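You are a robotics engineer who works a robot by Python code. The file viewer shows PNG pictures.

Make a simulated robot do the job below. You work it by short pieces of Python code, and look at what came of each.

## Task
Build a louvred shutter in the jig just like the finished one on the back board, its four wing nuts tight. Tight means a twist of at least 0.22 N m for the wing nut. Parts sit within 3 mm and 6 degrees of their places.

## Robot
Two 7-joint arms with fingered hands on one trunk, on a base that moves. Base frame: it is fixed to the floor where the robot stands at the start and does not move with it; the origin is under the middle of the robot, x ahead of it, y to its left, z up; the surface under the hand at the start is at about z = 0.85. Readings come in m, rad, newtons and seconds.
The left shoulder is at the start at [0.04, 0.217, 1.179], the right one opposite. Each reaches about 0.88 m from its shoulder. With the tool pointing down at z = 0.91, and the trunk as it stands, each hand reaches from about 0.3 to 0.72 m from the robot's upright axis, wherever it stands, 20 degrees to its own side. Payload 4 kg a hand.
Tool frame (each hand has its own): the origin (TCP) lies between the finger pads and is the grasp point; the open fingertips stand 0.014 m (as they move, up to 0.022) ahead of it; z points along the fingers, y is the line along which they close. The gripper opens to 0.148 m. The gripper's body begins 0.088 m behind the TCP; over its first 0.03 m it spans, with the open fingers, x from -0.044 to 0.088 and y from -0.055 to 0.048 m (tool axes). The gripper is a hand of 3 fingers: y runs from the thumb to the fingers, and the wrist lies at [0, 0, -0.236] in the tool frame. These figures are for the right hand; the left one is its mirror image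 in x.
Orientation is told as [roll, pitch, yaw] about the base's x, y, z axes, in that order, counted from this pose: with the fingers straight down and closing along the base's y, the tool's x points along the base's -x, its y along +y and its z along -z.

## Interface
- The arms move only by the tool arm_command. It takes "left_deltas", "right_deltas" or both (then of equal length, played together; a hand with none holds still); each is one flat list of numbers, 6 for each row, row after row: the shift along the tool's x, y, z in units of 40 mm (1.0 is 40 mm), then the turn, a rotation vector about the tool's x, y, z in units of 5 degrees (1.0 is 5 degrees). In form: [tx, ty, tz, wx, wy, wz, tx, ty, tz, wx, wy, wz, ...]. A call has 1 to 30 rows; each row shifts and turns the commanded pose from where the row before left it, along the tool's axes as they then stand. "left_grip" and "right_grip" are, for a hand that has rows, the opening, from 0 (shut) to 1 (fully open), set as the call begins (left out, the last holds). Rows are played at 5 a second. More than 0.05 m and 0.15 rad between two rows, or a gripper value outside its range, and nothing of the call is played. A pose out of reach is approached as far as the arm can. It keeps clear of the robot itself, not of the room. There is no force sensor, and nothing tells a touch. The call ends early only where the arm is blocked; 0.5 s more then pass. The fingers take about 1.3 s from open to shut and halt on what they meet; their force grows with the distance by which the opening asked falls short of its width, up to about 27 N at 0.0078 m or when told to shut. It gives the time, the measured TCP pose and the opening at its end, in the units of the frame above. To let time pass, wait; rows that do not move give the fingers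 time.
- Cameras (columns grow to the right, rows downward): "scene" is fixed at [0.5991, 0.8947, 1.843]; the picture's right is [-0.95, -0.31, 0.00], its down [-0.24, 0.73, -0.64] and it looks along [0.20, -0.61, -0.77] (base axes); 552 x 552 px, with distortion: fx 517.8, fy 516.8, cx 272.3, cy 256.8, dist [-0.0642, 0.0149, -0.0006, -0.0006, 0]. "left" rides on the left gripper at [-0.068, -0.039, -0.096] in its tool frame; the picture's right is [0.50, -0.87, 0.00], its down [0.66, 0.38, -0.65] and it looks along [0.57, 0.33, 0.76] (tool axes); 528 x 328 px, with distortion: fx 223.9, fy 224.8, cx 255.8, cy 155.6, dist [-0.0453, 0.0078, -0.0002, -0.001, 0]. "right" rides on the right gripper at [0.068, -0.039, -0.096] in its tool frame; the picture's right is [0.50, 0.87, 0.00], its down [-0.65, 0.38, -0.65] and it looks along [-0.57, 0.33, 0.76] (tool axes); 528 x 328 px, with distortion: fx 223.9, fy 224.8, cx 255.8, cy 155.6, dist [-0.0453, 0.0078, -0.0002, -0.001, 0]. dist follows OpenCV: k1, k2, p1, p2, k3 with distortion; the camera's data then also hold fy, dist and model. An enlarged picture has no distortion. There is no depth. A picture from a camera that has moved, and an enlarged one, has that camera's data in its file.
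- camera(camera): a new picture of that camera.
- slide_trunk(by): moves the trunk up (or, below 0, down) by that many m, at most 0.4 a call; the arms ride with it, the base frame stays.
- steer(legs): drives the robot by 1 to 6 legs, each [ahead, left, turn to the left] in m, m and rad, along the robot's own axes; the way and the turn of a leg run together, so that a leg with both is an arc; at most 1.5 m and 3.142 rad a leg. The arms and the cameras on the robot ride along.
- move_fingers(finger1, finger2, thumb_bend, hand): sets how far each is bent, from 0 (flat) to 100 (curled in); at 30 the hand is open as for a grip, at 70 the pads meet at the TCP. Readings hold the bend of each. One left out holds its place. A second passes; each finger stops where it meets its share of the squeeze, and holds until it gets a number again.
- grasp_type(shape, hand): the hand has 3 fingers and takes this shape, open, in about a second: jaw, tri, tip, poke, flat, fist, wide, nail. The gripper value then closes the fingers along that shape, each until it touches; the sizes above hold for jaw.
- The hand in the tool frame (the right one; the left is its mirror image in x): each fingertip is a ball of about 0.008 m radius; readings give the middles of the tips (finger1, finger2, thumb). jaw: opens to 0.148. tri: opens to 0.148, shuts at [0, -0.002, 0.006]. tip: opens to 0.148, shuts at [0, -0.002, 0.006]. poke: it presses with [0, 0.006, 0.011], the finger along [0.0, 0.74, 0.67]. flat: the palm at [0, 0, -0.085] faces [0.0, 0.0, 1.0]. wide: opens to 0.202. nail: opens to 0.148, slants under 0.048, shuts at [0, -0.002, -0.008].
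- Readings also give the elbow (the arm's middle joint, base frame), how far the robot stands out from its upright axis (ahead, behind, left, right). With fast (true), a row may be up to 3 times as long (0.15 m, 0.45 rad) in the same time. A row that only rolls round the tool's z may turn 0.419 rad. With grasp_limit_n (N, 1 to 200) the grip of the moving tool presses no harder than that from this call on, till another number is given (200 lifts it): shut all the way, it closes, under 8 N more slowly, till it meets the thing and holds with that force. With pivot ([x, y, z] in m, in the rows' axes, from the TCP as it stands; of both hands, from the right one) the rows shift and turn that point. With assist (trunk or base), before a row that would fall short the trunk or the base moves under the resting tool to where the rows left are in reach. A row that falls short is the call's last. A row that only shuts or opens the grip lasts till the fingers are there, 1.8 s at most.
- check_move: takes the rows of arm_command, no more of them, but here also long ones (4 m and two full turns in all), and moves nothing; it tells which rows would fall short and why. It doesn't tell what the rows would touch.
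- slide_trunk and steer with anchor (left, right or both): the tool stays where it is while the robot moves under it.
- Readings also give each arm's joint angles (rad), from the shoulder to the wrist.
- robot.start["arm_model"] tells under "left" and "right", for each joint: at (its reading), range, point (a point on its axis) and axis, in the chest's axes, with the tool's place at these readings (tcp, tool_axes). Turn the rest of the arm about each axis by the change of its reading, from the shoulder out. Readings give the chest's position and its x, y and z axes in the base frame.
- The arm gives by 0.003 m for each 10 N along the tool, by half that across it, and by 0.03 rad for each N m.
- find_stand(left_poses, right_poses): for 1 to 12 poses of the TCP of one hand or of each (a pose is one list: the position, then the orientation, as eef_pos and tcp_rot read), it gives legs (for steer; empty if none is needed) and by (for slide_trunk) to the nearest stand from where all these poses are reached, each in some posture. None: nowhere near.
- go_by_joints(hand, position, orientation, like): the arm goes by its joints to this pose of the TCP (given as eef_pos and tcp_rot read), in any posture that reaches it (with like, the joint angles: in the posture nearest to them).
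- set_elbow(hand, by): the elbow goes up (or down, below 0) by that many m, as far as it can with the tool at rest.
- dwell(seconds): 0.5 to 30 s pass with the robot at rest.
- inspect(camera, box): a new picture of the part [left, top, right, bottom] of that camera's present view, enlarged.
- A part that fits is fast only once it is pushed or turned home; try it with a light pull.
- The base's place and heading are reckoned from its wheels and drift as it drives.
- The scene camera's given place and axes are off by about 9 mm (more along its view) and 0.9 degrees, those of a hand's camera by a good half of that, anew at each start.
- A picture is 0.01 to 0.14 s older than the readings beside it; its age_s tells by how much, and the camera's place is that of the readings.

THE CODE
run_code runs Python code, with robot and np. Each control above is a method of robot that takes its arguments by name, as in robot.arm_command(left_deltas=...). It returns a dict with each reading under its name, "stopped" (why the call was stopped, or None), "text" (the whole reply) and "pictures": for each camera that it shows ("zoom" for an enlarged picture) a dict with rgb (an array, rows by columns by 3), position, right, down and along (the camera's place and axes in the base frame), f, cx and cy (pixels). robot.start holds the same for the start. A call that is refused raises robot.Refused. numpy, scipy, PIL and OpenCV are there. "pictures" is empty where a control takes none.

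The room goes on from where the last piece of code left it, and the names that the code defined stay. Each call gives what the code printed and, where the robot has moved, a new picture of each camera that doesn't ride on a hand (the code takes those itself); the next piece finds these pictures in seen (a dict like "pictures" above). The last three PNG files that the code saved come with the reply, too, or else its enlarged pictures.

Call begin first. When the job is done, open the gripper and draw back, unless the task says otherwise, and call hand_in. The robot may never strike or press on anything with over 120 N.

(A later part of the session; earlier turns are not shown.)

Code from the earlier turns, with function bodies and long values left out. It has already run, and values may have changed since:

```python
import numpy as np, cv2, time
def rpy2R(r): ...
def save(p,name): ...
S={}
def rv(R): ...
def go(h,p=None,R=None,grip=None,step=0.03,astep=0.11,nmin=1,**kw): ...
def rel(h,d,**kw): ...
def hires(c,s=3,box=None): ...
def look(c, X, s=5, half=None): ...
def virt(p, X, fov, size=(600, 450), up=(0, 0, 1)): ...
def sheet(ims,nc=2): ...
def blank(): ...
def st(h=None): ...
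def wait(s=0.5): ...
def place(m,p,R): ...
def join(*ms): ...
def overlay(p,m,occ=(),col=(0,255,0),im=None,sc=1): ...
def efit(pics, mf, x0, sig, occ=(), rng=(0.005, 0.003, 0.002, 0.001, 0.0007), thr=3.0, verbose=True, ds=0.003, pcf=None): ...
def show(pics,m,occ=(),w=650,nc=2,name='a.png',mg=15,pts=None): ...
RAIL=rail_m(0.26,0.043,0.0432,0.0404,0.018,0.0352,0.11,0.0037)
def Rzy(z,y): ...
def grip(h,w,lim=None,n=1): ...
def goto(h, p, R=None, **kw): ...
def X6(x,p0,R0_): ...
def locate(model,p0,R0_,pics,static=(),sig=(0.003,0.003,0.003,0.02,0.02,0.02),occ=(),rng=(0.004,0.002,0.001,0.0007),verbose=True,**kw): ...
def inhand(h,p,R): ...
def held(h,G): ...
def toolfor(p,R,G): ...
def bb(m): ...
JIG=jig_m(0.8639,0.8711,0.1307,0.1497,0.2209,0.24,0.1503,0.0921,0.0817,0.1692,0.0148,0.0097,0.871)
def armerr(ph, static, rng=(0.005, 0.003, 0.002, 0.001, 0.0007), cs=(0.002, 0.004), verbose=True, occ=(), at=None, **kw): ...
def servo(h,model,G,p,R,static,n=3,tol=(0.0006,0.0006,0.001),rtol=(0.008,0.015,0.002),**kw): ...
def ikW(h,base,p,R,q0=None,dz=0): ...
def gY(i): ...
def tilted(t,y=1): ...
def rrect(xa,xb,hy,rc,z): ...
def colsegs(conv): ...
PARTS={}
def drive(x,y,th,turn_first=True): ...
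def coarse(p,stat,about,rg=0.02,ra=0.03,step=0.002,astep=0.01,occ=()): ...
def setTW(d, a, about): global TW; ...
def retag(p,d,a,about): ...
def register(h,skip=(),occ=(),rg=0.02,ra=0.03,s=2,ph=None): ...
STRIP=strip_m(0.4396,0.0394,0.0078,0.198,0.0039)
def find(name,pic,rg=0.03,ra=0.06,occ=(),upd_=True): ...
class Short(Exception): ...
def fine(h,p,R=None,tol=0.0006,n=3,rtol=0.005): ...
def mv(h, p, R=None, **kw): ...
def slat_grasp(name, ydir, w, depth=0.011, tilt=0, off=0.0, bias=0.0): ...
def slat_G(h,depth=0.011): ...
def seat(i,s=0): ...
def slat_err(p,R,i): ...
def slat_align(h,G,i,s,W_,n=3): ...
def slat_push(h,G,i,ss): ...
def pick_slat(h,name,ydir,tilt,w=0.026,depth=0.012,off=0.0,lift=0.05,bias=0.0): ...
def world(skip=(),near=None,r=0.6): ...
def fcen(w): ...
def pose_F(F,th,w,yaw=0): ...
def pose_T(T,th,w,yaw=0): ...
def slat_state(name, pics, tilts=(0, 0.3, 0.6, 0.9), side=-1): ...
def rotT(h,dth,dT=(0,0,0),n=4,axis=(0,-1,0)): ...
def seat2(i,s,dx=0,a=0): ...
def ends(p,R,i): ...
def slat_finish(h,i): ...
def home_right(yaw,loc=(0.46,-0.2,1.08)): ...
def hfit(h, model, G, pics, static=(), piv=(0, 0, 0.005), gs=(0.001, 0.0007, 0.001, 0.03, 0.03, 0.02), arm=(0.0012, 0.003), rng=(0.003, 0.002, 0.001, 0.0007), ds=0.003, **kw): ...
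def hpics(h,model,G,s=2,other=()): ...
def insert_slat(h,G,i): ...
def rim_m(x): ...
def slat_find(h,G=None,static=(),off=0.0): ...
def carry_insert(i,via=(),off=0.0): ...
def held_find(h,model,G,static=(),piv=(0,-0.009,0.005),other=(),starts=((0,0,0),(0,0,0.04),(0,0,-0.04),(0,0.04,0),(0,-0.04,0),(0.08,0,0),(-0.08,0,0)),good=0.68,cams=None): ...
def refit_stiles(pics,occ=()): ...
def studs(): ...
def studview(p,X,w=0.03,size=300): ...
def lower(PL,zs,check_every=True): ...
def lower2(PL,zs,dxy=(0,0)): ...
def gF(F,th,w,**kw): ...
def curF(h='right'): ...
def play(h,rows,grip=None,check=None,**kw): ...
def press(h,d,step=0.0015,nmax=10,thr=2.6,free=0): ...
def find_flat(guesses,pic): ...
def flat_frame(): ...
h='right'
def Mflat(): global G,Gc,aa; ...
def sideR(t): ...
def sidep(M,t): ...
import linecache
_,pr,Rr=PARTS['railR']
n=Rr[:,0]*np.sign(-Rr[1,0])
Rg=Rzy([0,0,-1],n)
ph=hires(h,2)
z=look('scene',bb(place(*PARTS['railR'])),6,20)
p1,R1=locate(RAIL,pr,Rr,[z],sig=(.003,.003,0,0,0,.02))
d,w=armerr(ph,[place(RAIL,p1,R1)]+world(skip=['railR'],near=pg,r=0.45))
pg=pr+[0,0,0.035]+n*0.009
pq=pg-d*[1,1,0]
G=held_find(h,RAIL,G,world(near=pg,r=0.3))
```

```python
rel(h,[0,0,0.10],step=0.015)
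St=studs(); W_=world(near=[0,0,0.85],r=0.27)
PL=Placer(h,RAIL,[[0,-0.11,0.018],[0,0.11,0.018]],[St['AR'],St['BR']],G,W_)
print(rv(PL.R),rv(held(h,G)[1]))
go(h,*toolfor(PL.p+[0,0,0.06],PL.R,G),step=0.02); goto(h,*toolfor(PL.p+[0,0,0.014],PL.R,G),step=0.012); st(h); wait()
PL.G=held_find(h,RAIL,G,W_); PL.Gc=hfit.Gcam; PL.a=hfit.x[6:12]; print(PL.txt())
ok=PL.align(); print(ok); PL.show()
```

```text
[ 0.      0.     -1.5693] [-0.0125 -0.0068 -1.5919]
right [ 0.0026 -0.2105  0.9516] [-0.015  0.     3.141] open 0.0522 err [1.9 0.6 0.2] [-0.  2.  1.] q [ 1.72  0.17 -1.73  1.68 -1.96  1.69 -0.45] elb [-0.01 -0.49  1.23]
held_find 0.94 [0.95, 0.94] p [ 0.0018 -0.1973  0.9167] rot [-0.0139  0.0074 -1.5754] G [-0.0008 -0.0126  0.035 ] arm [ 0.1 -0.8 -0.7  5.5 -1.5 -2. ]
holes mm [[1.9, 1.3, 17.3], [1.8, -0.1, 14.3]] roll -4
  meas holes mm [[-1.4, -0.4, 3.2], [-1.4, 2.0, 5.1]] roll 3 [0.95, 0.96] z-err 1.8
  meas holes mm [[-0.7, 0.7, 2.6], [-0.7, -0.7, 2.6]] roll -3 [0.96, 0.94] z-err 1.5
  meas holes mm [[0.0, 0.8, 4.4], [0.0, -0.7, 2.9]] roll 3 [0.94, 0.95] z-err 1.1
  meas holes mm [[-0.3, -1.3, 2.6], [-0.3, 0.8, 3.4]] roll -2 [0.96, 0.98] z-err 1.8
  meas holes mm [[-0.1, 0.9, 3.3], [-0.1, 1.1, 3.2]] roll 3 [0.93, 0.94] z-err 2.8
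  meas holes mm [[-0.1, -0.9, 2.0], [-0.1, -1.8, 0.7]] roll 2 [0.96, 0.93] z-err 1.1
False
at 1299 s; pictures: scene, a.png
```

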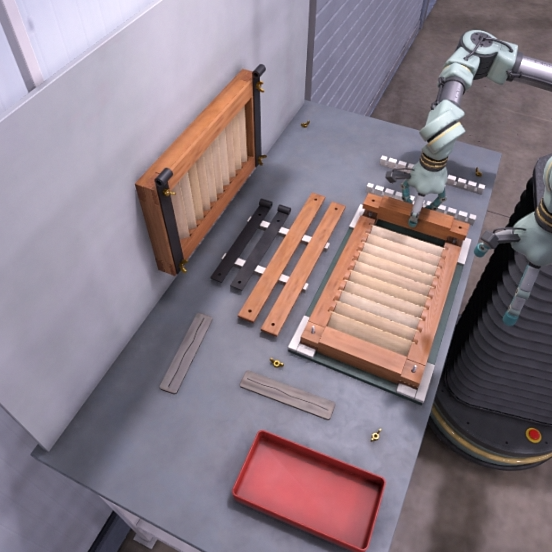

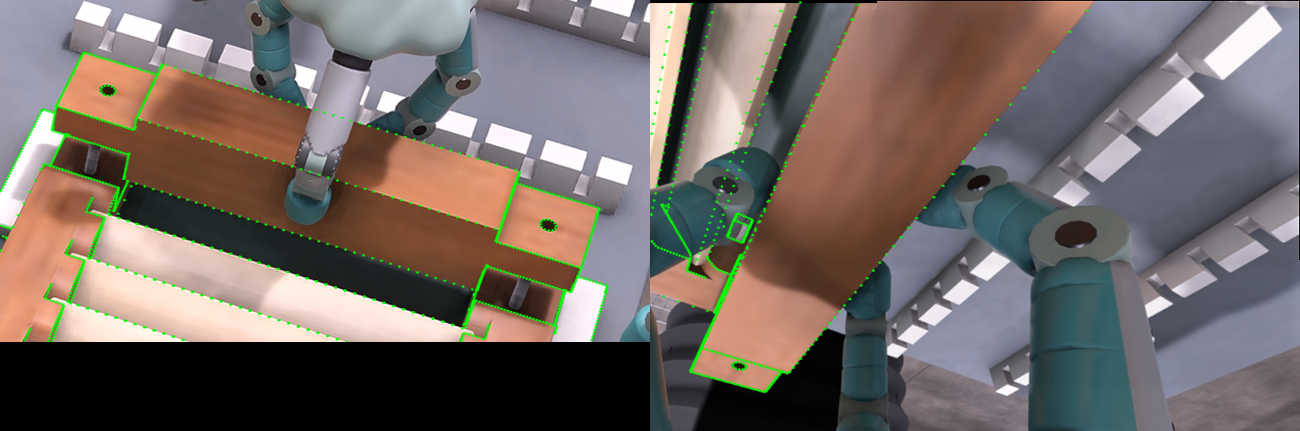

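```python
for it in range(5):
    e=PL.e()
    if np.linalg.norm(e[:,:2],axis=1).max()<0.0009: break
    m=e.mean(0); rel(h,[-m[0]*0.4,-m[1]*0.45,(0.002-m[2])*0.4],check=False); PL.M()
e=PL.e()
if np.linalg.norm(e[:,:2],axis=1).max()<0.0011:
    ok=lower(PL,[-0.002,-0.007]); print(ok)
PL.show()
```

```text
meas holes mm [[-0.0, -0.1, 2.0], [-0.0, -1.1, 0.6]] roll 0 [0.96, 0.93] z-err 0.5
  meas holes mm [[0.2, 1.0, 3.3], [0.2, 0.5, 2.3]] roll 4 [0.96, 0.91] z-err 1.6
  meas holes mm [[0.1, 1.0, 3.2], [0.1, -0.2, 1.6]] roll 1 [0.95, 0.9] z-err 1.9
  meas holes mm [[0.5, 0.3, 2.3], [0.5, -1.1, 0.6]] roll -1 [0.95, 0.94] z-err 0.4
  meas holes mm [[0.4, 0.4, 2.4], [0.4, -0.9, 0.7]] roll -0 [0.95, 0.93] z-err 0.2
  meas holes mm [[0.3, 1.0, -2.3], [0.3, 0.2, -3.2]] roll 1 [0.94, 0.95] z-err 0.6
  meas holes mm [[-0.8, -0.3, -5.2], [-0.8, -0.9, -6.4]] roll 1 [0.94, 0.97] z-err 1.8
True
at 1307 s; pictures: scene, a.png
```

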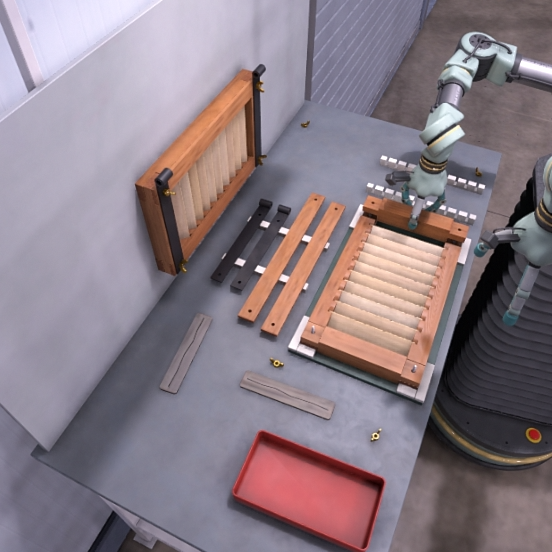

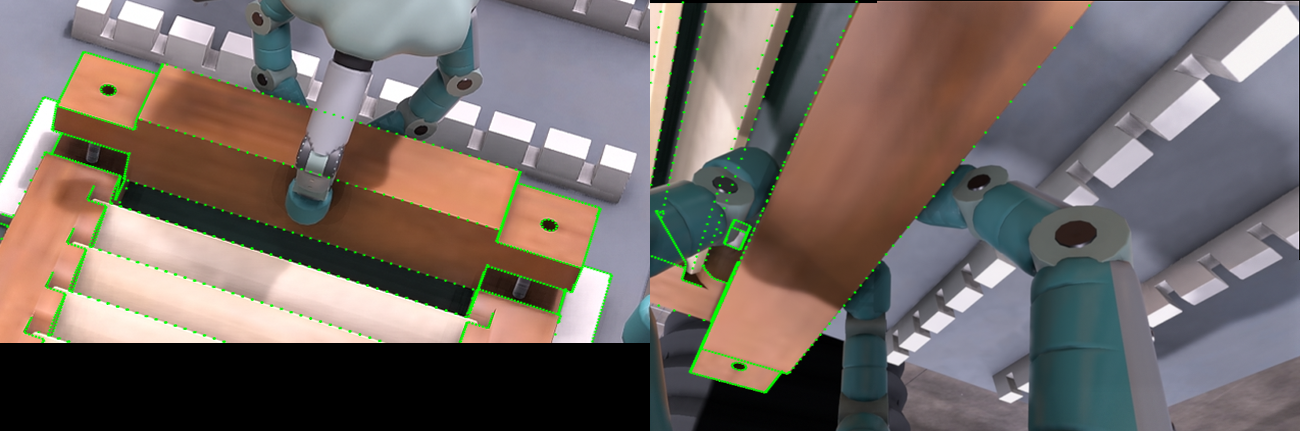

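```python
ok=lower2(PL,[-0.013,-0.019,-0.025],(0,-0.0007)); print(ok); PL.show()
```

```text
meas holes mm [[-0.3, 0.2, -11.6], [-0.4, -1.0, -14.0]] roll -1 [0.95, 0.97] z-err 2.4
  meas holes mm [[0.6, -0.7, -19.0], [0.6, -2.0, -20.2]] roll 1 [0.92, 0.9] z-err 0.5
  meas holes mm [[0.1, 0.6, -26.4], [0.0, -1.3, -22.7]] roll 1 [0.87, 0.88] z-err 0.9
True
at 1312 s; pictures: scene, a.png
```

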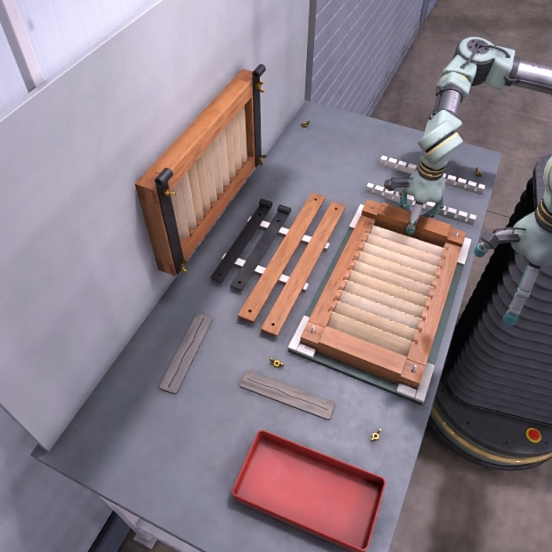

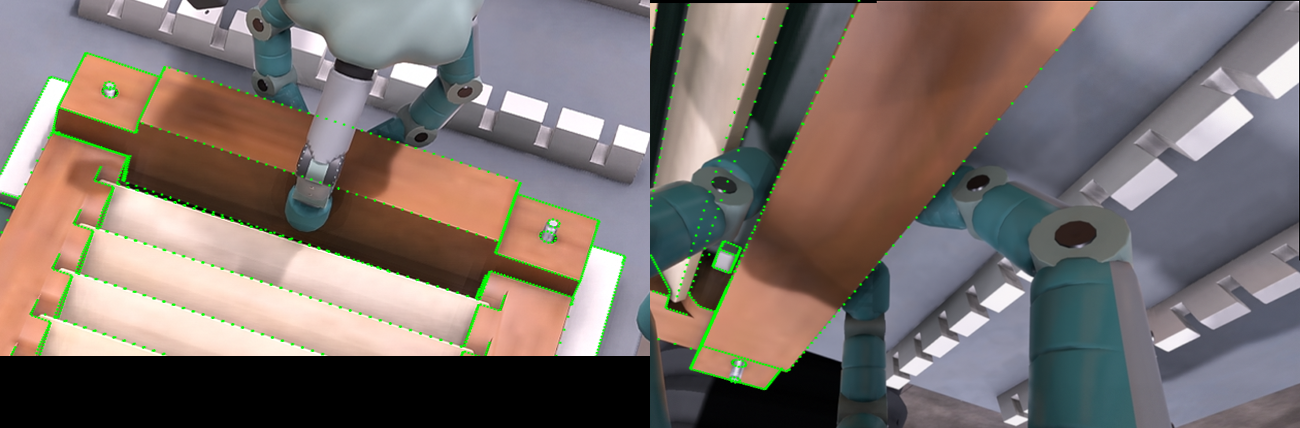

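```python
PL.to(-0.0258,0.4,rot=True,kr=0.5,step=0.002,dxy=(0,-0.0007)); e=PL.M()
if e[:,2].max()<-0.0232:
    grip(h,0.058); wait(); rel(h,[0,0,0.02],step=0.005); rel(h,[0,0,0.05],step=0.02); wait()
    z=look('scene',bb(place(RAIL,PL.p-[0,0,0.039],PL.R)),6,20); ph=hires(h,2)
    best=None
    for dz in(0.0392,0.033,0.027):
        p1,R1=locate(RAIL,PL.p-[0,0,dz],PL.R,[z,ph],W_,sig=(.001,.001,.003,.02,.02,.005),rng=(0.004,0.002,0.001,0.0007)); o=efit.own(len(RAIL[0])); print(o)
        if best is None or o[0][1]>best[0]: best=(o[0][1],p1,R1,locate.pc,locate.m)
    show(best[3],best[4],w=650,pts=bb(place(RAIL,best[1],best[2])),mg=40)
else: PL.show()
```

```text
meas holes mm [[0.3, -1.0, -29.5], [0.2, -2.0, -21.6]] roll -4 [0.89, 0.9] z-err 0.8
at 1313 s; pictures: scene, a.png
```

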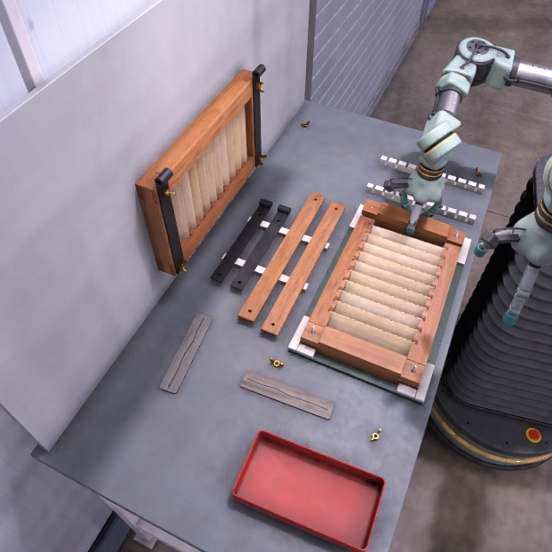

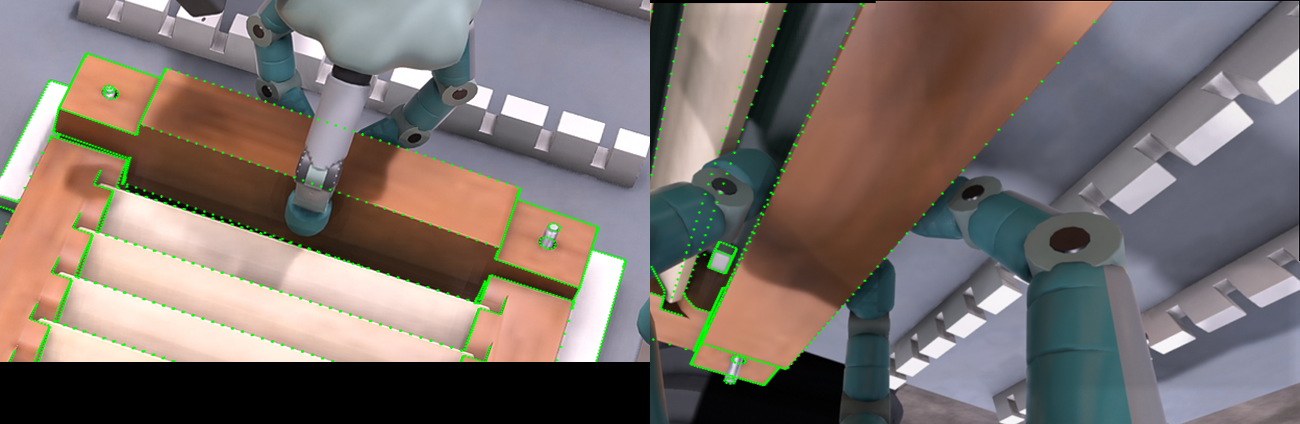

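```python
rel(h,[-0.0008,0.0008,0.005],step=0.002,check=False); PL.M()
PL.to(-0.018,0.7,rot=True,kr=0.7,dxy=(-0.0004,-0.0005)); e=PL.M()
PL.show()
```

```text
meas holes mm [[-0.5, -0.9, -22.5], [-0.6, -0.7, -19.5]] roll -14 [0.92, 0.93] z-err 0.8
  meas holes mm [[0.4, -1.1, -18.3], [0.4, -0.4, -17.7]] roll -7 [0.93, 0.97] z-err 0.9
at 1316 s; pictures: scene, a.png
```

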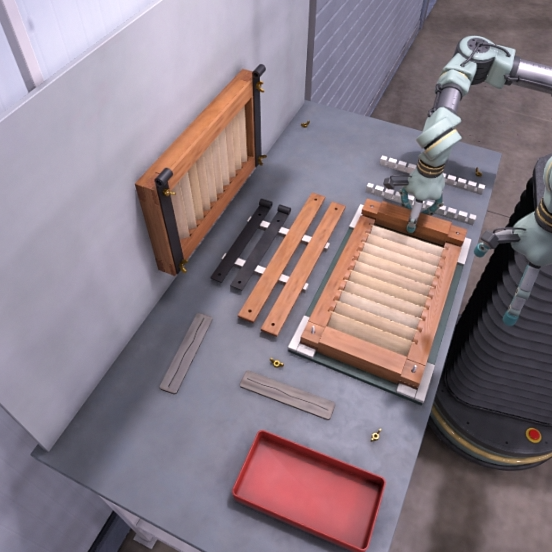

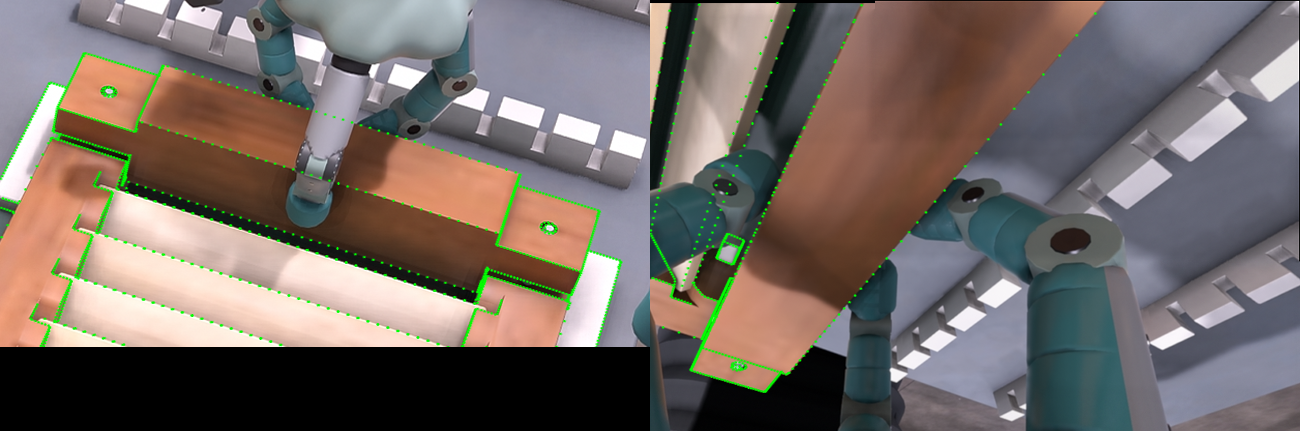

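```python
rel(h,[-0.0008,-0.0002,-0.001],check=False); e=PL.M()
rel(h,[-0.0003,-0.0002,-0.004],step=0.002,check=False); e=PL.M()
X=St['BR']+[-0.01,0.015,-0.02]
save(virt(look('scene',X,6,28),X,0.075,(750,750)),'b.png'); PL.show()
```

```text
meas holes mm [[-0.8, -1.2, -20.6], [-0.8, -0.9, -19.9]] roll -8 [0.94, 0.94] z-err -1.0
  meas holes mm [[-0.9, -1.3, -21.2], [-1.0, -1.4, -24.1]] roll -4 [0.89, 0.94] z-err 2.6
at 1318 s; pictures: scene, b.png, a.png
```

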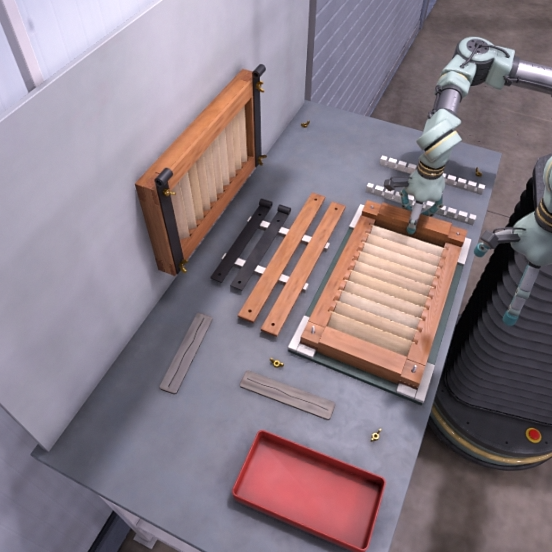

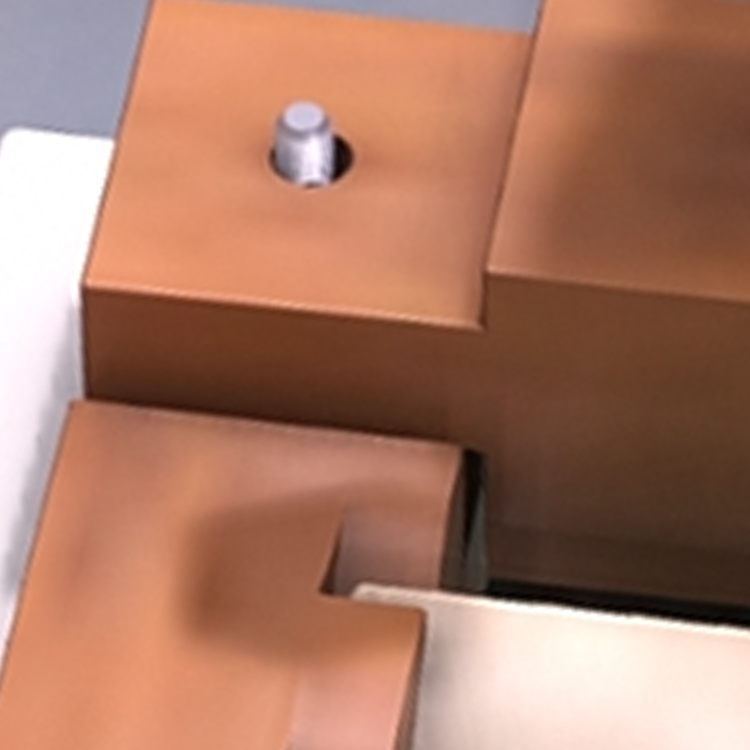

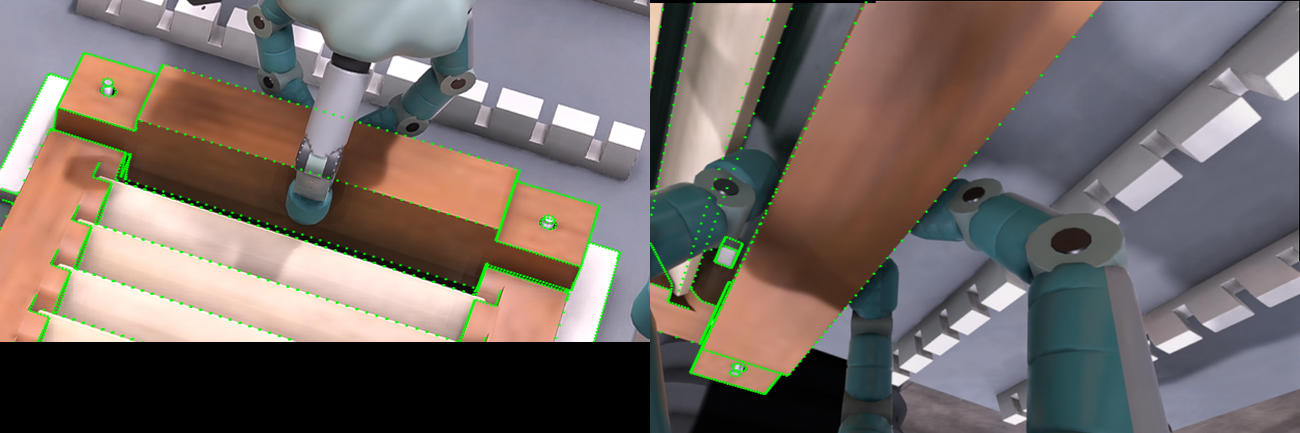

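```python
rel(h,[0.0012,0,0.0003],check=False); e=PL.M()
if e[0,2]>-0.0225: rel(h,[0.0008,0,0],check=False); e=PL.M()
if e[:,2].max()>-0.023: rel(h,[0.0,0,-0.002],check=False); e=PL.M()
PL.show()
```

```text
meas holes mm [[-0.3, -1.2, -21.9], [-0.3, -1.3, -22.2]] roll -3 [0.83, 0.91] z-err 3.1
  meas holes mm [[0.5, -1.2, -22.3], [0.5, -2.3, -22.8]] roll -5 [0.85, 0.9] z-err 1.0
  meas holes mm [[0.5, -1.2, -24.0], [0.5, -2.9, -22.9]] roll -4 [0.9, 0.88] z-err 2.5
at 1321 s; pictures: scene, a.png
```

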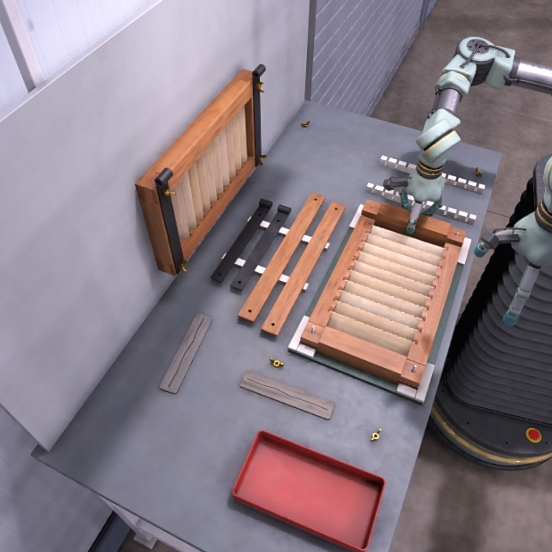

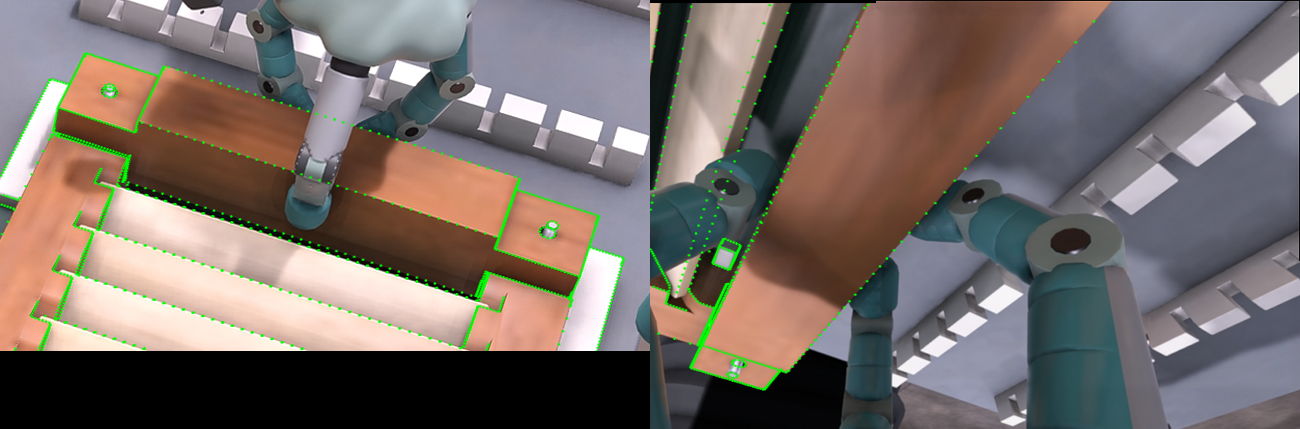

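```python
for it in range(3):
    rel(h,[-0.0006,0.0002,-0.0006],check=False); e=PL.M()
    zz=e[:,2]-1.2*(e[:,1]+0.001)
    print(zz.round(4))
    if zz.max()<-0.0228 or e[0,0]<-0.0007: break
PL.show()
```

```text
meas holes mm [[0.2, -1.3, -26.9], [0.2, -2.9, -22.6]] roll -7 [0.9, 0.91] z-err 2.2
[-0.0265 -0.0203]
  meas holes mm [[0.2, -0.8, -26.8], [0.2, -0.9, -24.3]] roll -3 [0.86, 0.94] z-err 1.3
[-0.0271 -0.0244]
at 1323 s; pictures: scene, a.png
```

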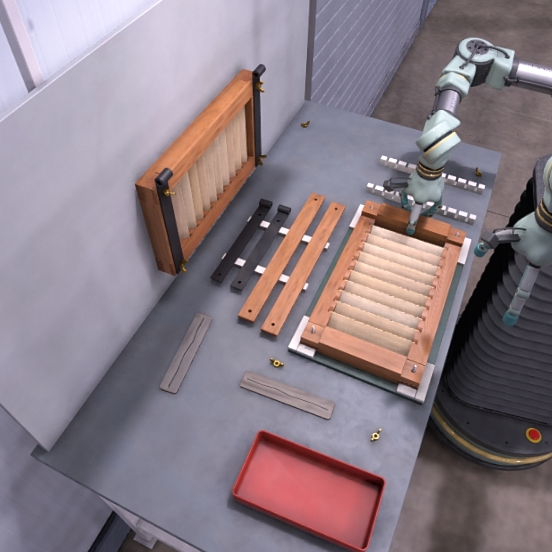

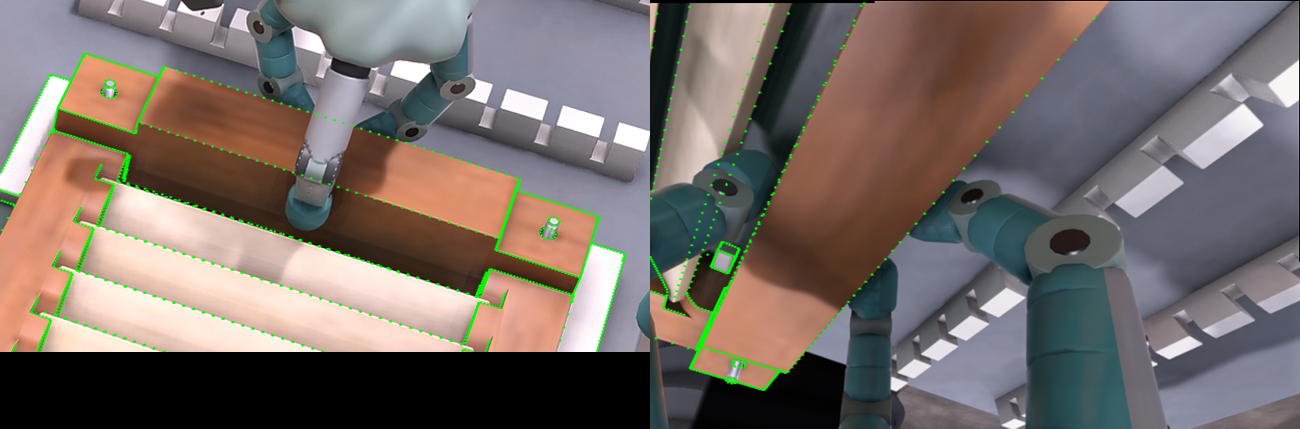

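```python
grip(h,0.058); wait(); rel(h,[0,0,0.02],step=0.005); rel(h,[0,0,0.05],step=0.02); wait()
z=look('scene',bb(place(RAIL,PL.p-[0,0,0.039],PL.R)),6,20); ph=hires(h,2)
best=None
for dz in(0.0392,0.033,0.027):
    p1,R1=locate(RAIL,PL.p-[0,0,dz],PL.R,[z,ph],W_,sig=(.001,.001,.003,.02,.02,.005),rng=(0.004,0.002,0.001,0.0007)); o=efit.own(len(RAIL[0])); print(o)
    if best is None or o[0][1]>best[0]: best=(o[0][1],p1,R1,locate.pc,locate.m)
show(best[3],best[4],w=650,pts=bb(place(RAIL,best[1],best[2])),mg=40)
```

```text
loc [ 0.0001 -0.1993  0.8618] rot [-0.0014  0.005  -1.572 ] d [-0.1 -1.5  0.1  2.3  4.1 -2.8] sd [0.1 0.2 0.2 3.2 1.8 1.6] [(974, 811), (644, 498)] [[0.5, 0.5, 0.3]]
[(245, 234), (164, 137)]
loc [ 0.0001 -0.1993  0.8618] rot [-0.0012  0.005  -1.5719] d [-0.1 -1.4 -6.1  2.4  4.  -2.7] sd [0.1 0.2 0.2 3.1 1.8 1.6] [(974, 812), (642, 498)] [[0.5, 0.5, 0.3]]
[(245, 233), (163, 132)]
loc [-0.0006 -0.1992  0.8642] rot [-0.0371  0.0131 -1.5789] d [ -0.8  -1.4  -9.7 -15.2  31.9  -9.9] sd [0.1 0.2 0.3 5.  3.  1.7] [(981, 714), (645, 448)] [[0.7, 0.8, 0.3]]
[(251, 138), (166, 102)]
at 1328 s; pictures: scene, a.png
```

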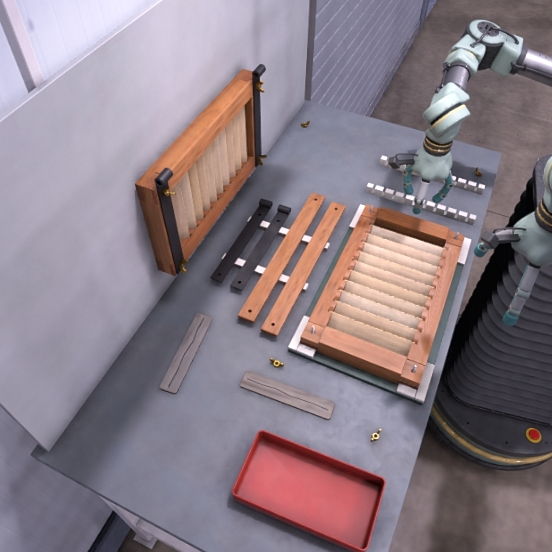

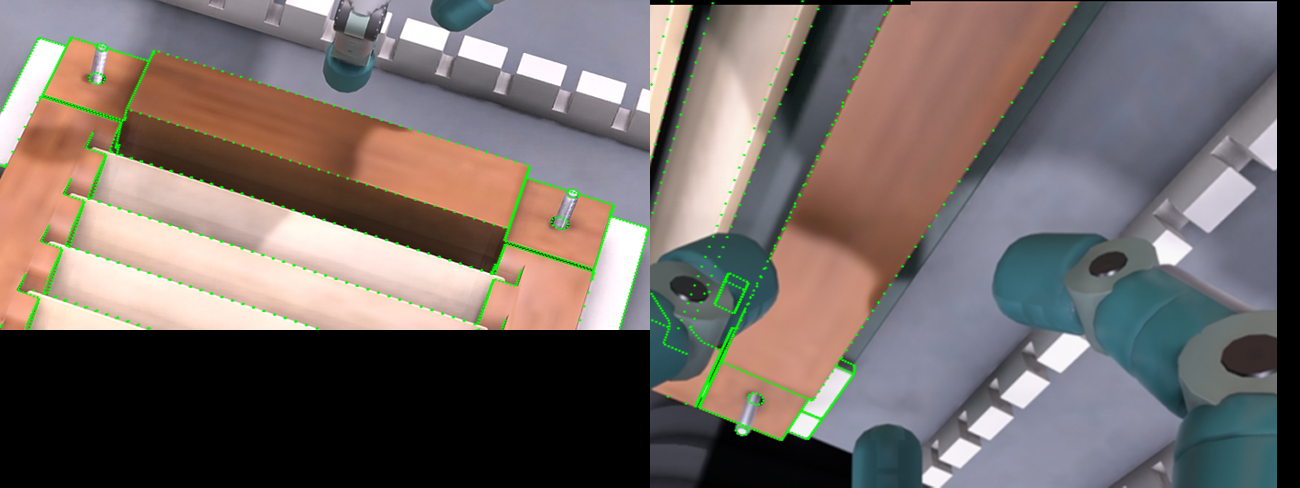

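```python
PARTS['railR']=(RAIL,best[1],best[2])
go(h,[0.05,-0.33,1.06],[0,0,2.4],step=0.025); go(h,[0.05,-0.38,1.06],[0,0,np.pi/2],step=0.025); st(h)
for base in [(-0.445,0.18,0.06),(-0.445,0.2,0.35),(-0.445,0.26,0.35),(-0.5,0.22,0.06),(-0.43,0.2,0.85)]:
    print(base)
    for X in (-0.11,0.11,0.2,0.264,0.324,0.377):
        o=ikW('right',base,np.array([X,0,0.9]),rpy2R([0,0,np.pi/2])); print('   ',X,[np.round(x,2).tolist() for x in o])
print(bb(JIG).min(0),bb(JIG).max(0)); blank()
```

```text
right [ 0.0511 -0.3789  1.0615] [0.003 0.002 1.571] open 0.0585 err [1.1 1.1 1.5] [-2.  3.  1.] q [ 1.87  0.58 -1.61  1.76 -1.98  2.02  0.66] elb [-0.05 -0.64  1.27]
(-0.445, 0.18, 0.06)
    -0.11 [[1.11, 0.83, -1.2, 2.45, -2.58, 2.29, 0.76], 0.0, [-0.13, -0.27, 1.07]]
    0.11 [[1.29, 0.62, -1.25, 1.55, -2.53, 2.13, 0.21], 0.0, [-0.08, -0.21, 1.1]]
    0.2 [[1.38, 0.42, -1.29, 1.0, -2.49, 2.02, -0.06], 0.0, [-0.04, -0.14, 1.12]]
    0.264 [[1.5, 0.0, -2.1, 0.09, -1.59, 1.79, -0.51], 0.01, [-0.03, 0.01, 1.14]]
    0.324 [[1.54, 0.22, -1.72, 0.49, -1.93, 1.65, -0.17], 0.06, [-0.03, -0.06, 1.16]]
    0.377 [[1.53, 0.23, -1.73, 0.49, -1.89, 1.54, -0.13], 0.1, [-0.03, -0.07, 1.16]]
(-0.445, 0.2, 0.35)
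    -0.11 [[1.33, 1.32, -1.52, 2.45, -2.2, 1.82, 0.91], 0.04, [-0.1, -0.28, 1.15]]
    0.11 [[1.51, 1.13, -1.63, 1.83, -2.17, 1.76, 0.51], 0.0, [-0.05, -0.23, 1.17]]
    0.2 [[1.52, 0.96, -1.65, 1.39, -2.12, 1.75, 0.25], 0.0, [-0.02, -0.17, 1.17]]
    0.264 [[1.53, 0.78, -1.67, 0.97, -2.06, 1.75, -0.0], 0.0, [0.01, -0.12, 1.17]]
    0.324 [[1.49, 0.36, -2.12, 0.09, -1.54, 1.78, -0.57], 0.01, [0.03, 0.03, 1.14]]
    0.377 [[1.67, 0.54, -2.34, 0.57, -1.28, 1.36, -0.15], 0.05, [0.03, -0.04, 1.19]]
(-0.445, 0.26, 0.35)
    -0.11 [[1.36, 1.58, -1.59, 2.45, -2.17, 1.72, 0.7], 0.04, [-0.18, -0.26, 1.17]]
    0.11 [[1.55, 1.25, -1.69, 1.81, -2.14, 1.73, 0.38], 0.0, [-0.08, -0.2, 1.17]]
    0.2 [[1.55, 1.06, -1.69, 1.37, -2.08, 1.73, 0.13], 0.0, [-0.04, -0.15, 1.17]]
    0.264 [[1.64, 0.85, -1.94, 0.94, -1.82, 1.61, -0.08], 0.0, [0.0, -0.08, 1.19]]
    0.324 [[1.63, 0.63, -2.21, 0.49, -1.44, 1.56, -0.34], 0.02, [0.03, -0.01, 1.18]]
    0.377 [[1.62, 0.62, -2.14, 0.49, -1.43, 1.47, -0.3], 0.06, [0.03, -0.01, 1.18]]
(-0.5, 0.22, 0.06)
    -0.11 [[1.14, 0.93, -1.19, 2.25, -2.51, 2.18, 0.55], 0.0, [-0.21, -0.26, 1.09]]
    0.11 [[1.34, 0.59, -1.28, 1.25, -2.49, 2.05, 0.0], 0.0, [-0.12, -0.15, 1.12]]
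    0.2 [[1.48, 0.15, -1.32, 0.19, -2.4, 1.85, -0.49], 0.0, [-0.08, 0.0, 1.15]]
    0.264 [[1.54, 0.28, -1.74, 0.49, -1.92, 1.65, -0.23], 0.05, [-0.08, -0.04, 1.17]]
    0.324 [[1.53, 0.28, -1.74, 0.49, -1.87, 1.53, -0.18], 0.1, [-0.08, -0.05, 1.16]]
    0.377 [[1.52, 0.28, -1.73, 0.49, -1.87, 1.41, -0.12], 0.14, [-0.08, -0.05, 1.16]]
(-0.43, 0.2, 0.85)
    -0.11 [[1.47, 2.33, -1.85, 2.45, -2.0, 1.56, 0.47], 0.09, [-0.18, -0.27, 1.19]]
    0.11 [[1.83, 1.98, -1.88, 2.16, -2.31, 1.91, 0.44], 0.0, [-0.05, -0.23, 1.14]]
    0.2 [[1.92, 1.81, -1.97, 1.81, -2.26, 1.86, 0.27], 0.0, [-0.0, -0.19, 1.15]]
    0.264 [[1.98, 1.66, -2.08, 1.51, -2.15, 1.78, 0.15], 0.0, [0.03, -0.16, 1.16]]
    0.324 [[1.88, 1.48, -2.09, 1.16, -1.96, 1.66, 0.01], 0.0, [0.07, -0.11, 1.18]]
    0.377 [[1.72, 1.27, -2.12, 0.71, -1.72, 1.62, -0.24], 0.0, [0.1, -0.04, 1.19]]
[-0.1497 -0.24    0.8639] [0.1497 0.24   0.8711]
at 1332 s; pictures: scene, z.png
```

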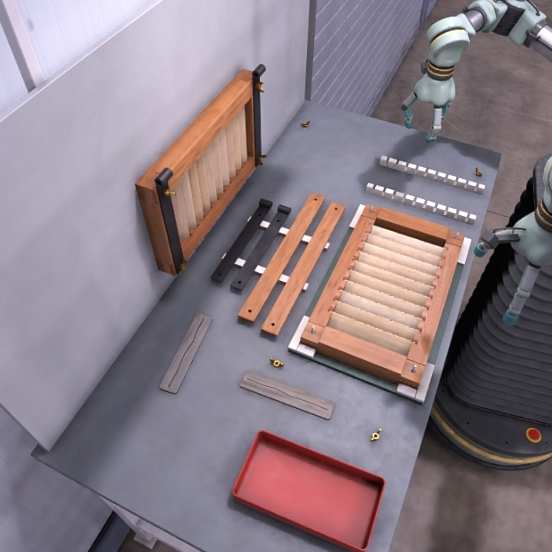

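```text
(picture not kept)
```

```python
drive(-0.445,0.14,0.2)
go(h,[0.1,-0.08,1.03],[0,0,np.pi/2],grip=0.07/0.148,step=0.025); wait()
ph=register(h,rg=0.026); print(register.ok)
z=look('scene',np.r_[bb(place(*PARTS['stripA'])),bb(place(*PARTS['stripB']))],5,12)
for k in('stripA','stripB'):
    m,p,R=PARTS[k]; p,R=locate(m,p,R,[z],sig=(.002,.002,0,0,0,.01)); PARTS[k]=(m,p,R)
_,ps,Rs=PARTS['stripA']
n=-Rs[:,0]; Rg=Rzy([0,0,-1],n); pg=ps+[0,0,0.009]+n*0.0125
goto(h,pg+[0,0,0.04],Rg,step=0.02); wait(); st(h)
ph=hires(h,2); d,w=armerr(ph,world(near=pg,r=0.35))
save(overlay(armerr.p,join(*world(near=pg,r=0.35))),'a.png'); save(overlay(z,join(place(*PARTS['stripA']),place(*PARTS['stripB']))),'b.png')
```

```text
drive None [-0.445   0.1587  0.2034]
register: shift mm [-1.3 -4.9] turn mrad -4.5 dz 0.9 tilt [ 2.2 -0.5] score 13.28/11.00 [(2378, 1422)] base [-0.4453  0.1561  0.1989]
True
loc [0.2019 0.0049 0.866 ] rot [0.     0.     0.0005] d [ 0.  -0.   0.   0.   0.   0.5] sd [0.1 0.1 0.  0.  0.  0.4] [(189, 187)] []
loc [ 0.2639 -0.0052  0.866 ] rot [0.     0.     0.0005] d [ 0.  -0.1  0.   0.   0.   0.5] sd [0.1 0.1 0.  0.  0.  0.4] [(189, 188)] []
right [0.1908 0.0039 0.9154] [0.004 0.    1.575] open 0.0699 err [ 1.  -0.6  0.1] [ 2.  0. -1.] q [ 1.61  0.65 -1.72  1.28 -2.05  1.75  0.28] elb [-0.02 -0.18  1.18]
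armerr mm [0.5 1.9 0.1] mrad [-2.1 -0.8  2.1] sd [0.2 0.2 0.2 0.6 0.5 0.6] [(1409, 789)]
at 1344 s; pictures: scene, a.png, b.png
```

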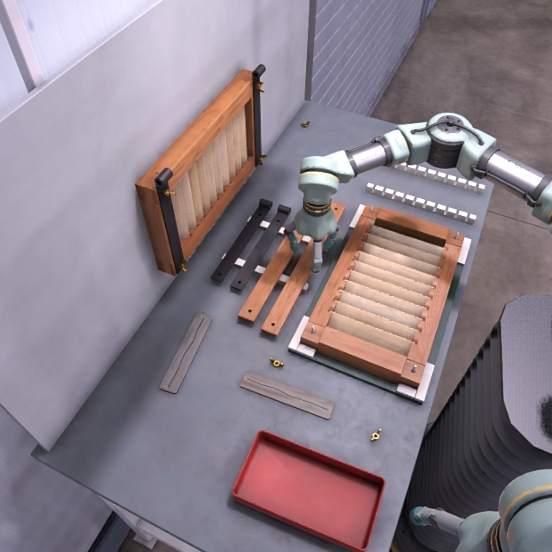

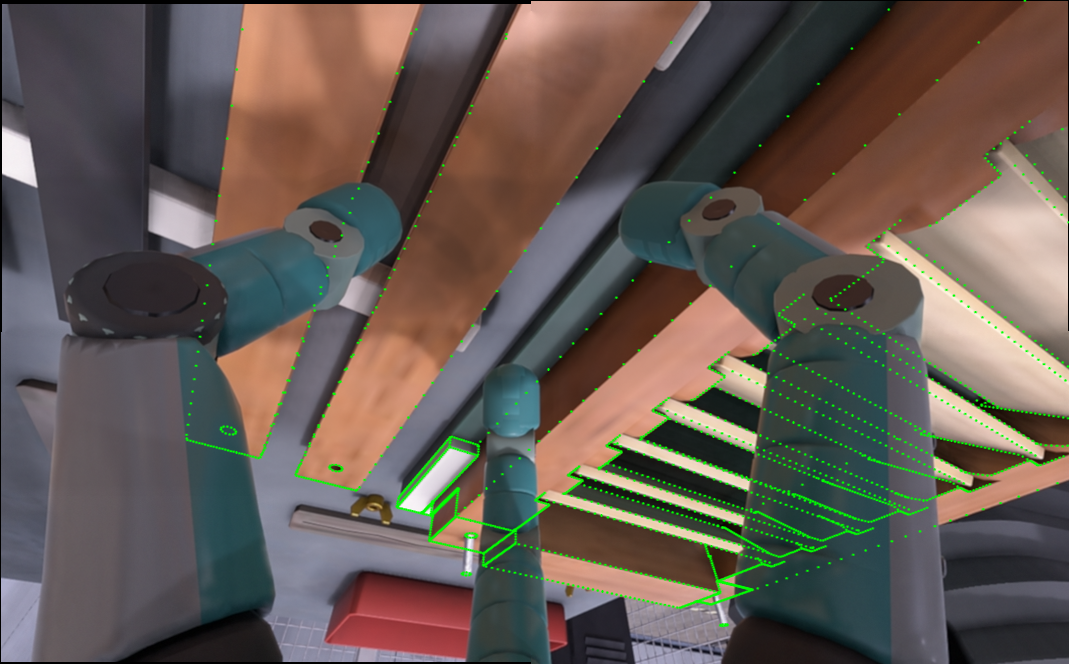

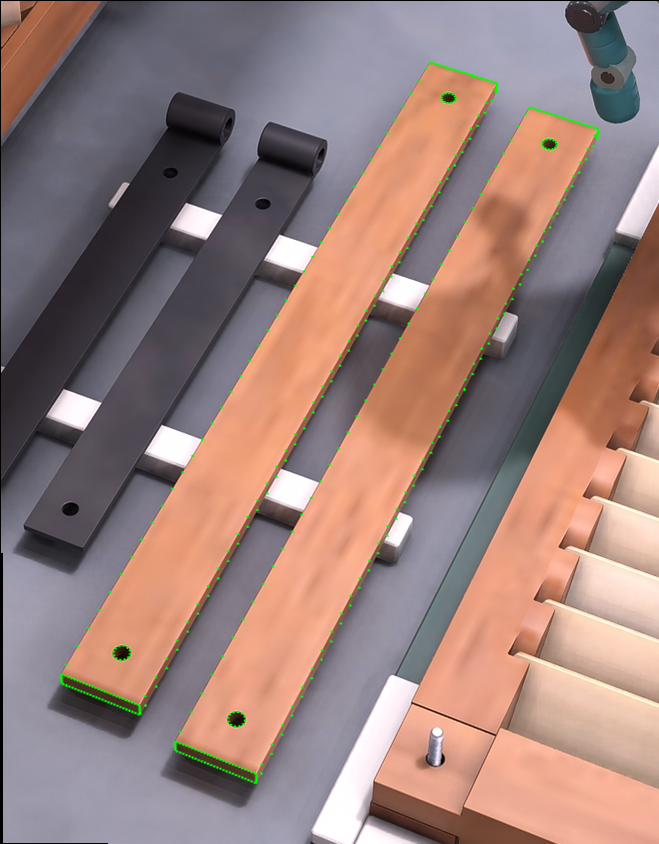

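```python
pq=pg-d*[1,1,0]
mv(h,pq+[0,0,0.016],step=0.008); fine(h,pq+[0,0,0.016],n=2); mv(h,pq,step=0.004); st(h)
z1=look('scene',pg,6,30)
grip(h,0,lim=11); wait(2.0); print(S['right_opening'],S['right_fingertips'])
G=inhand(h,ps+d*[-1,-1,0],Rs); del PARTS['stripA']
rel(h,[0,0,0.014],step=0.004); wait(); print(S['right_opening'],S['right_fingertips'])
G=held_find(h,STRIP,G,world(near=pg,r=0.3))
show(locate.pc,locate.m,w=600,pts=bb(place(STRIP,*held(h,G))),mg=50); save(z1,'b.png')
```

```text
right [0.1877 0.0026 0.8744] [0.004 0.    1.575] open 0.0699 err [-0.2 -1.  -1.5] [ 2.  0. -1.] q [ 1.53  0.65 -1.71  1.29 -2.06  1.67  0.32] elb [-0.02 -0.18  1.16]
0.0481 [[0.02, 0.0138, 0.004], [-0.0216, 0.0144, 0.0041], [-0.0003, -0.0368, 0.0058]]
0.0484 [[0.02, 0.0138, 0.004], [-0.0216, 0.0144, 0.0041], [-0.0003, -0.0368, 0.0058]]
held_find 0.87 [0.79, 0.99] p [0.1999 0.0042 0.8808] rot [0.005  0.0347 0.0051] G [-0.0018 -0.0108  0.0089] arm [ 0.3  1.1  1.1 -0.1  3.9  1.4]
at 1353 s; pictures: scene, a.png, b.png
```

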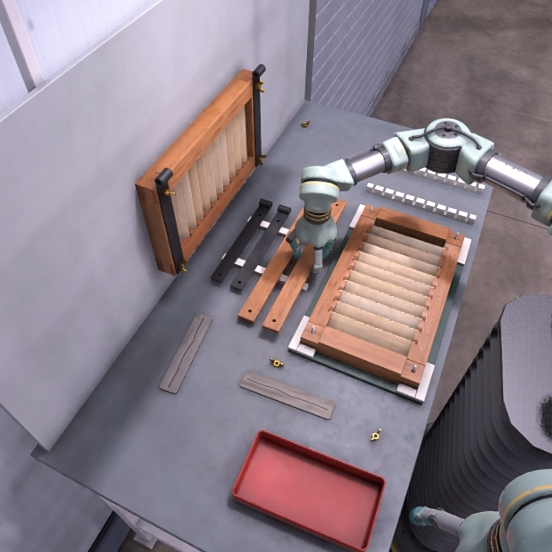

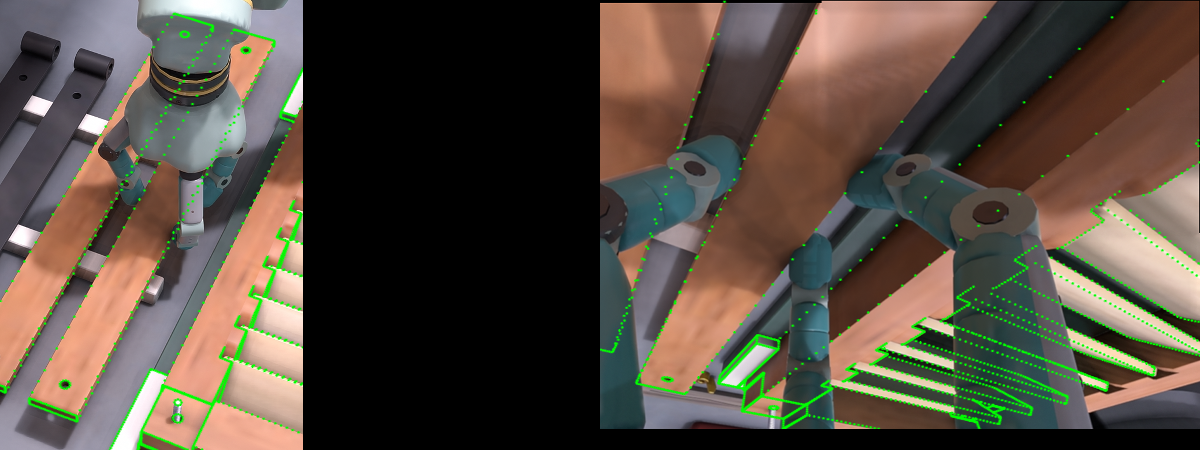

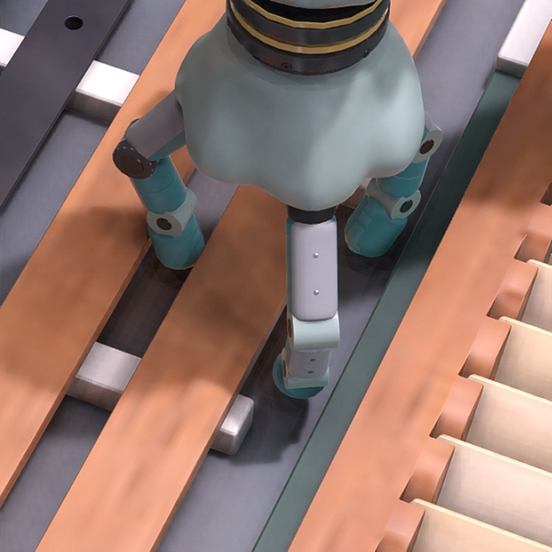

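```python
rel(h,[0,0,0.075],step=0.012); wait()
def refit2(pics,occ=()):
    for k in('stA','stB'):
        m,p,R=PARTS[k]; oc=list(occ)+[v for n in PARTS if n not in('stA','stB','jig','board') for v in place(*PARTS[n])[1]]
        p,R=locate(m,p,R,pics,[place(*PARTS['jig'])],sig=(.001,.001,0,0,0,.003),rng=(0.002,0.001,0.0007),occ=oc); PARTS[k]=(m,p,R)
z=look('scene',bb(JIG),5); refit2([z],place(STRIP,*held(h,G))[1])
St=studs(); print(St)
ims=[studview(look('scene',St[k],6),St[k]) for k in('AL','AR','BL','BR')]
save(sheet(ims,4),'b.png')
W_=world(near=[0,0,0.85],r=0.27)
PL=Placer(h,STRIP,[[0,-0.198,0],[0,0.198,0]],[St['BR'],St['BL']],G,W_)
go(h,*toolfor(PL.p+[0,0,0.035],PL.R,G),step=0.015); goto(h,*toolfor(PL.p+[0,0,0.012],PL.R,G),step=0.008); st(h); wait()
PL.G=held_find(h,STRIP,G,W_); PL.Gc=hfit.Gcam; PL.a=hfit.x[6:12]; print(PL.txt()); PL.show()
```

```text
loc [-0.1105 -0.0001  0.8622] rot [ 0.      0.     -0.0009] d [-0.2 -0.   0.   0.   0.  -1.3] sd [0.1 0.1 0.  0.  0.  0.6] [(728, 561)] []
loc [0.1105 0.0003 0.8622] rot [ 0.  0. -0.] d [-0.1 -0.1  0.   0.   0.  -0.1] sd [0.1 0.1 0.  0.  0.  0.5] [(726, 609)] []
{'AL': array([-0.1103,  0.1979,  0.9189]), 'AR': array([-0.1106, -0.1981,  0.9189]), 'BL': array([0.1105, 0.1983, 0.9189]), 'BR': array([ 0.1105, -0.1977,  0.9189])}
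right [ 0.1005 -0.0011  0.9401] [-0.026  0.012  1.568] open 0.0485 err [-0.7  0.6 -0.8] [-1.  2.  0.] q [ 1.66  0.84 -1.7   1.78 -2.12  1.8   0.59] elb [-0.05 -0.24  1.2 ]
held_find 0.8 [0.59, 0.97] p [ 0.1117 -0.0002  0.9329] rot [-0.0109  0.0081 -0.0028] G [-0.0012 -0.0109  0.0076] arm [ 0.3  0.7  0.3  0.3 -0.9 -2.3]
holes mm [[0.7, -0.5, 16.2], [1.7, -0.5, 11.9]] roll 8
at 1361 s; pictures: scene, b.png, a.png
```

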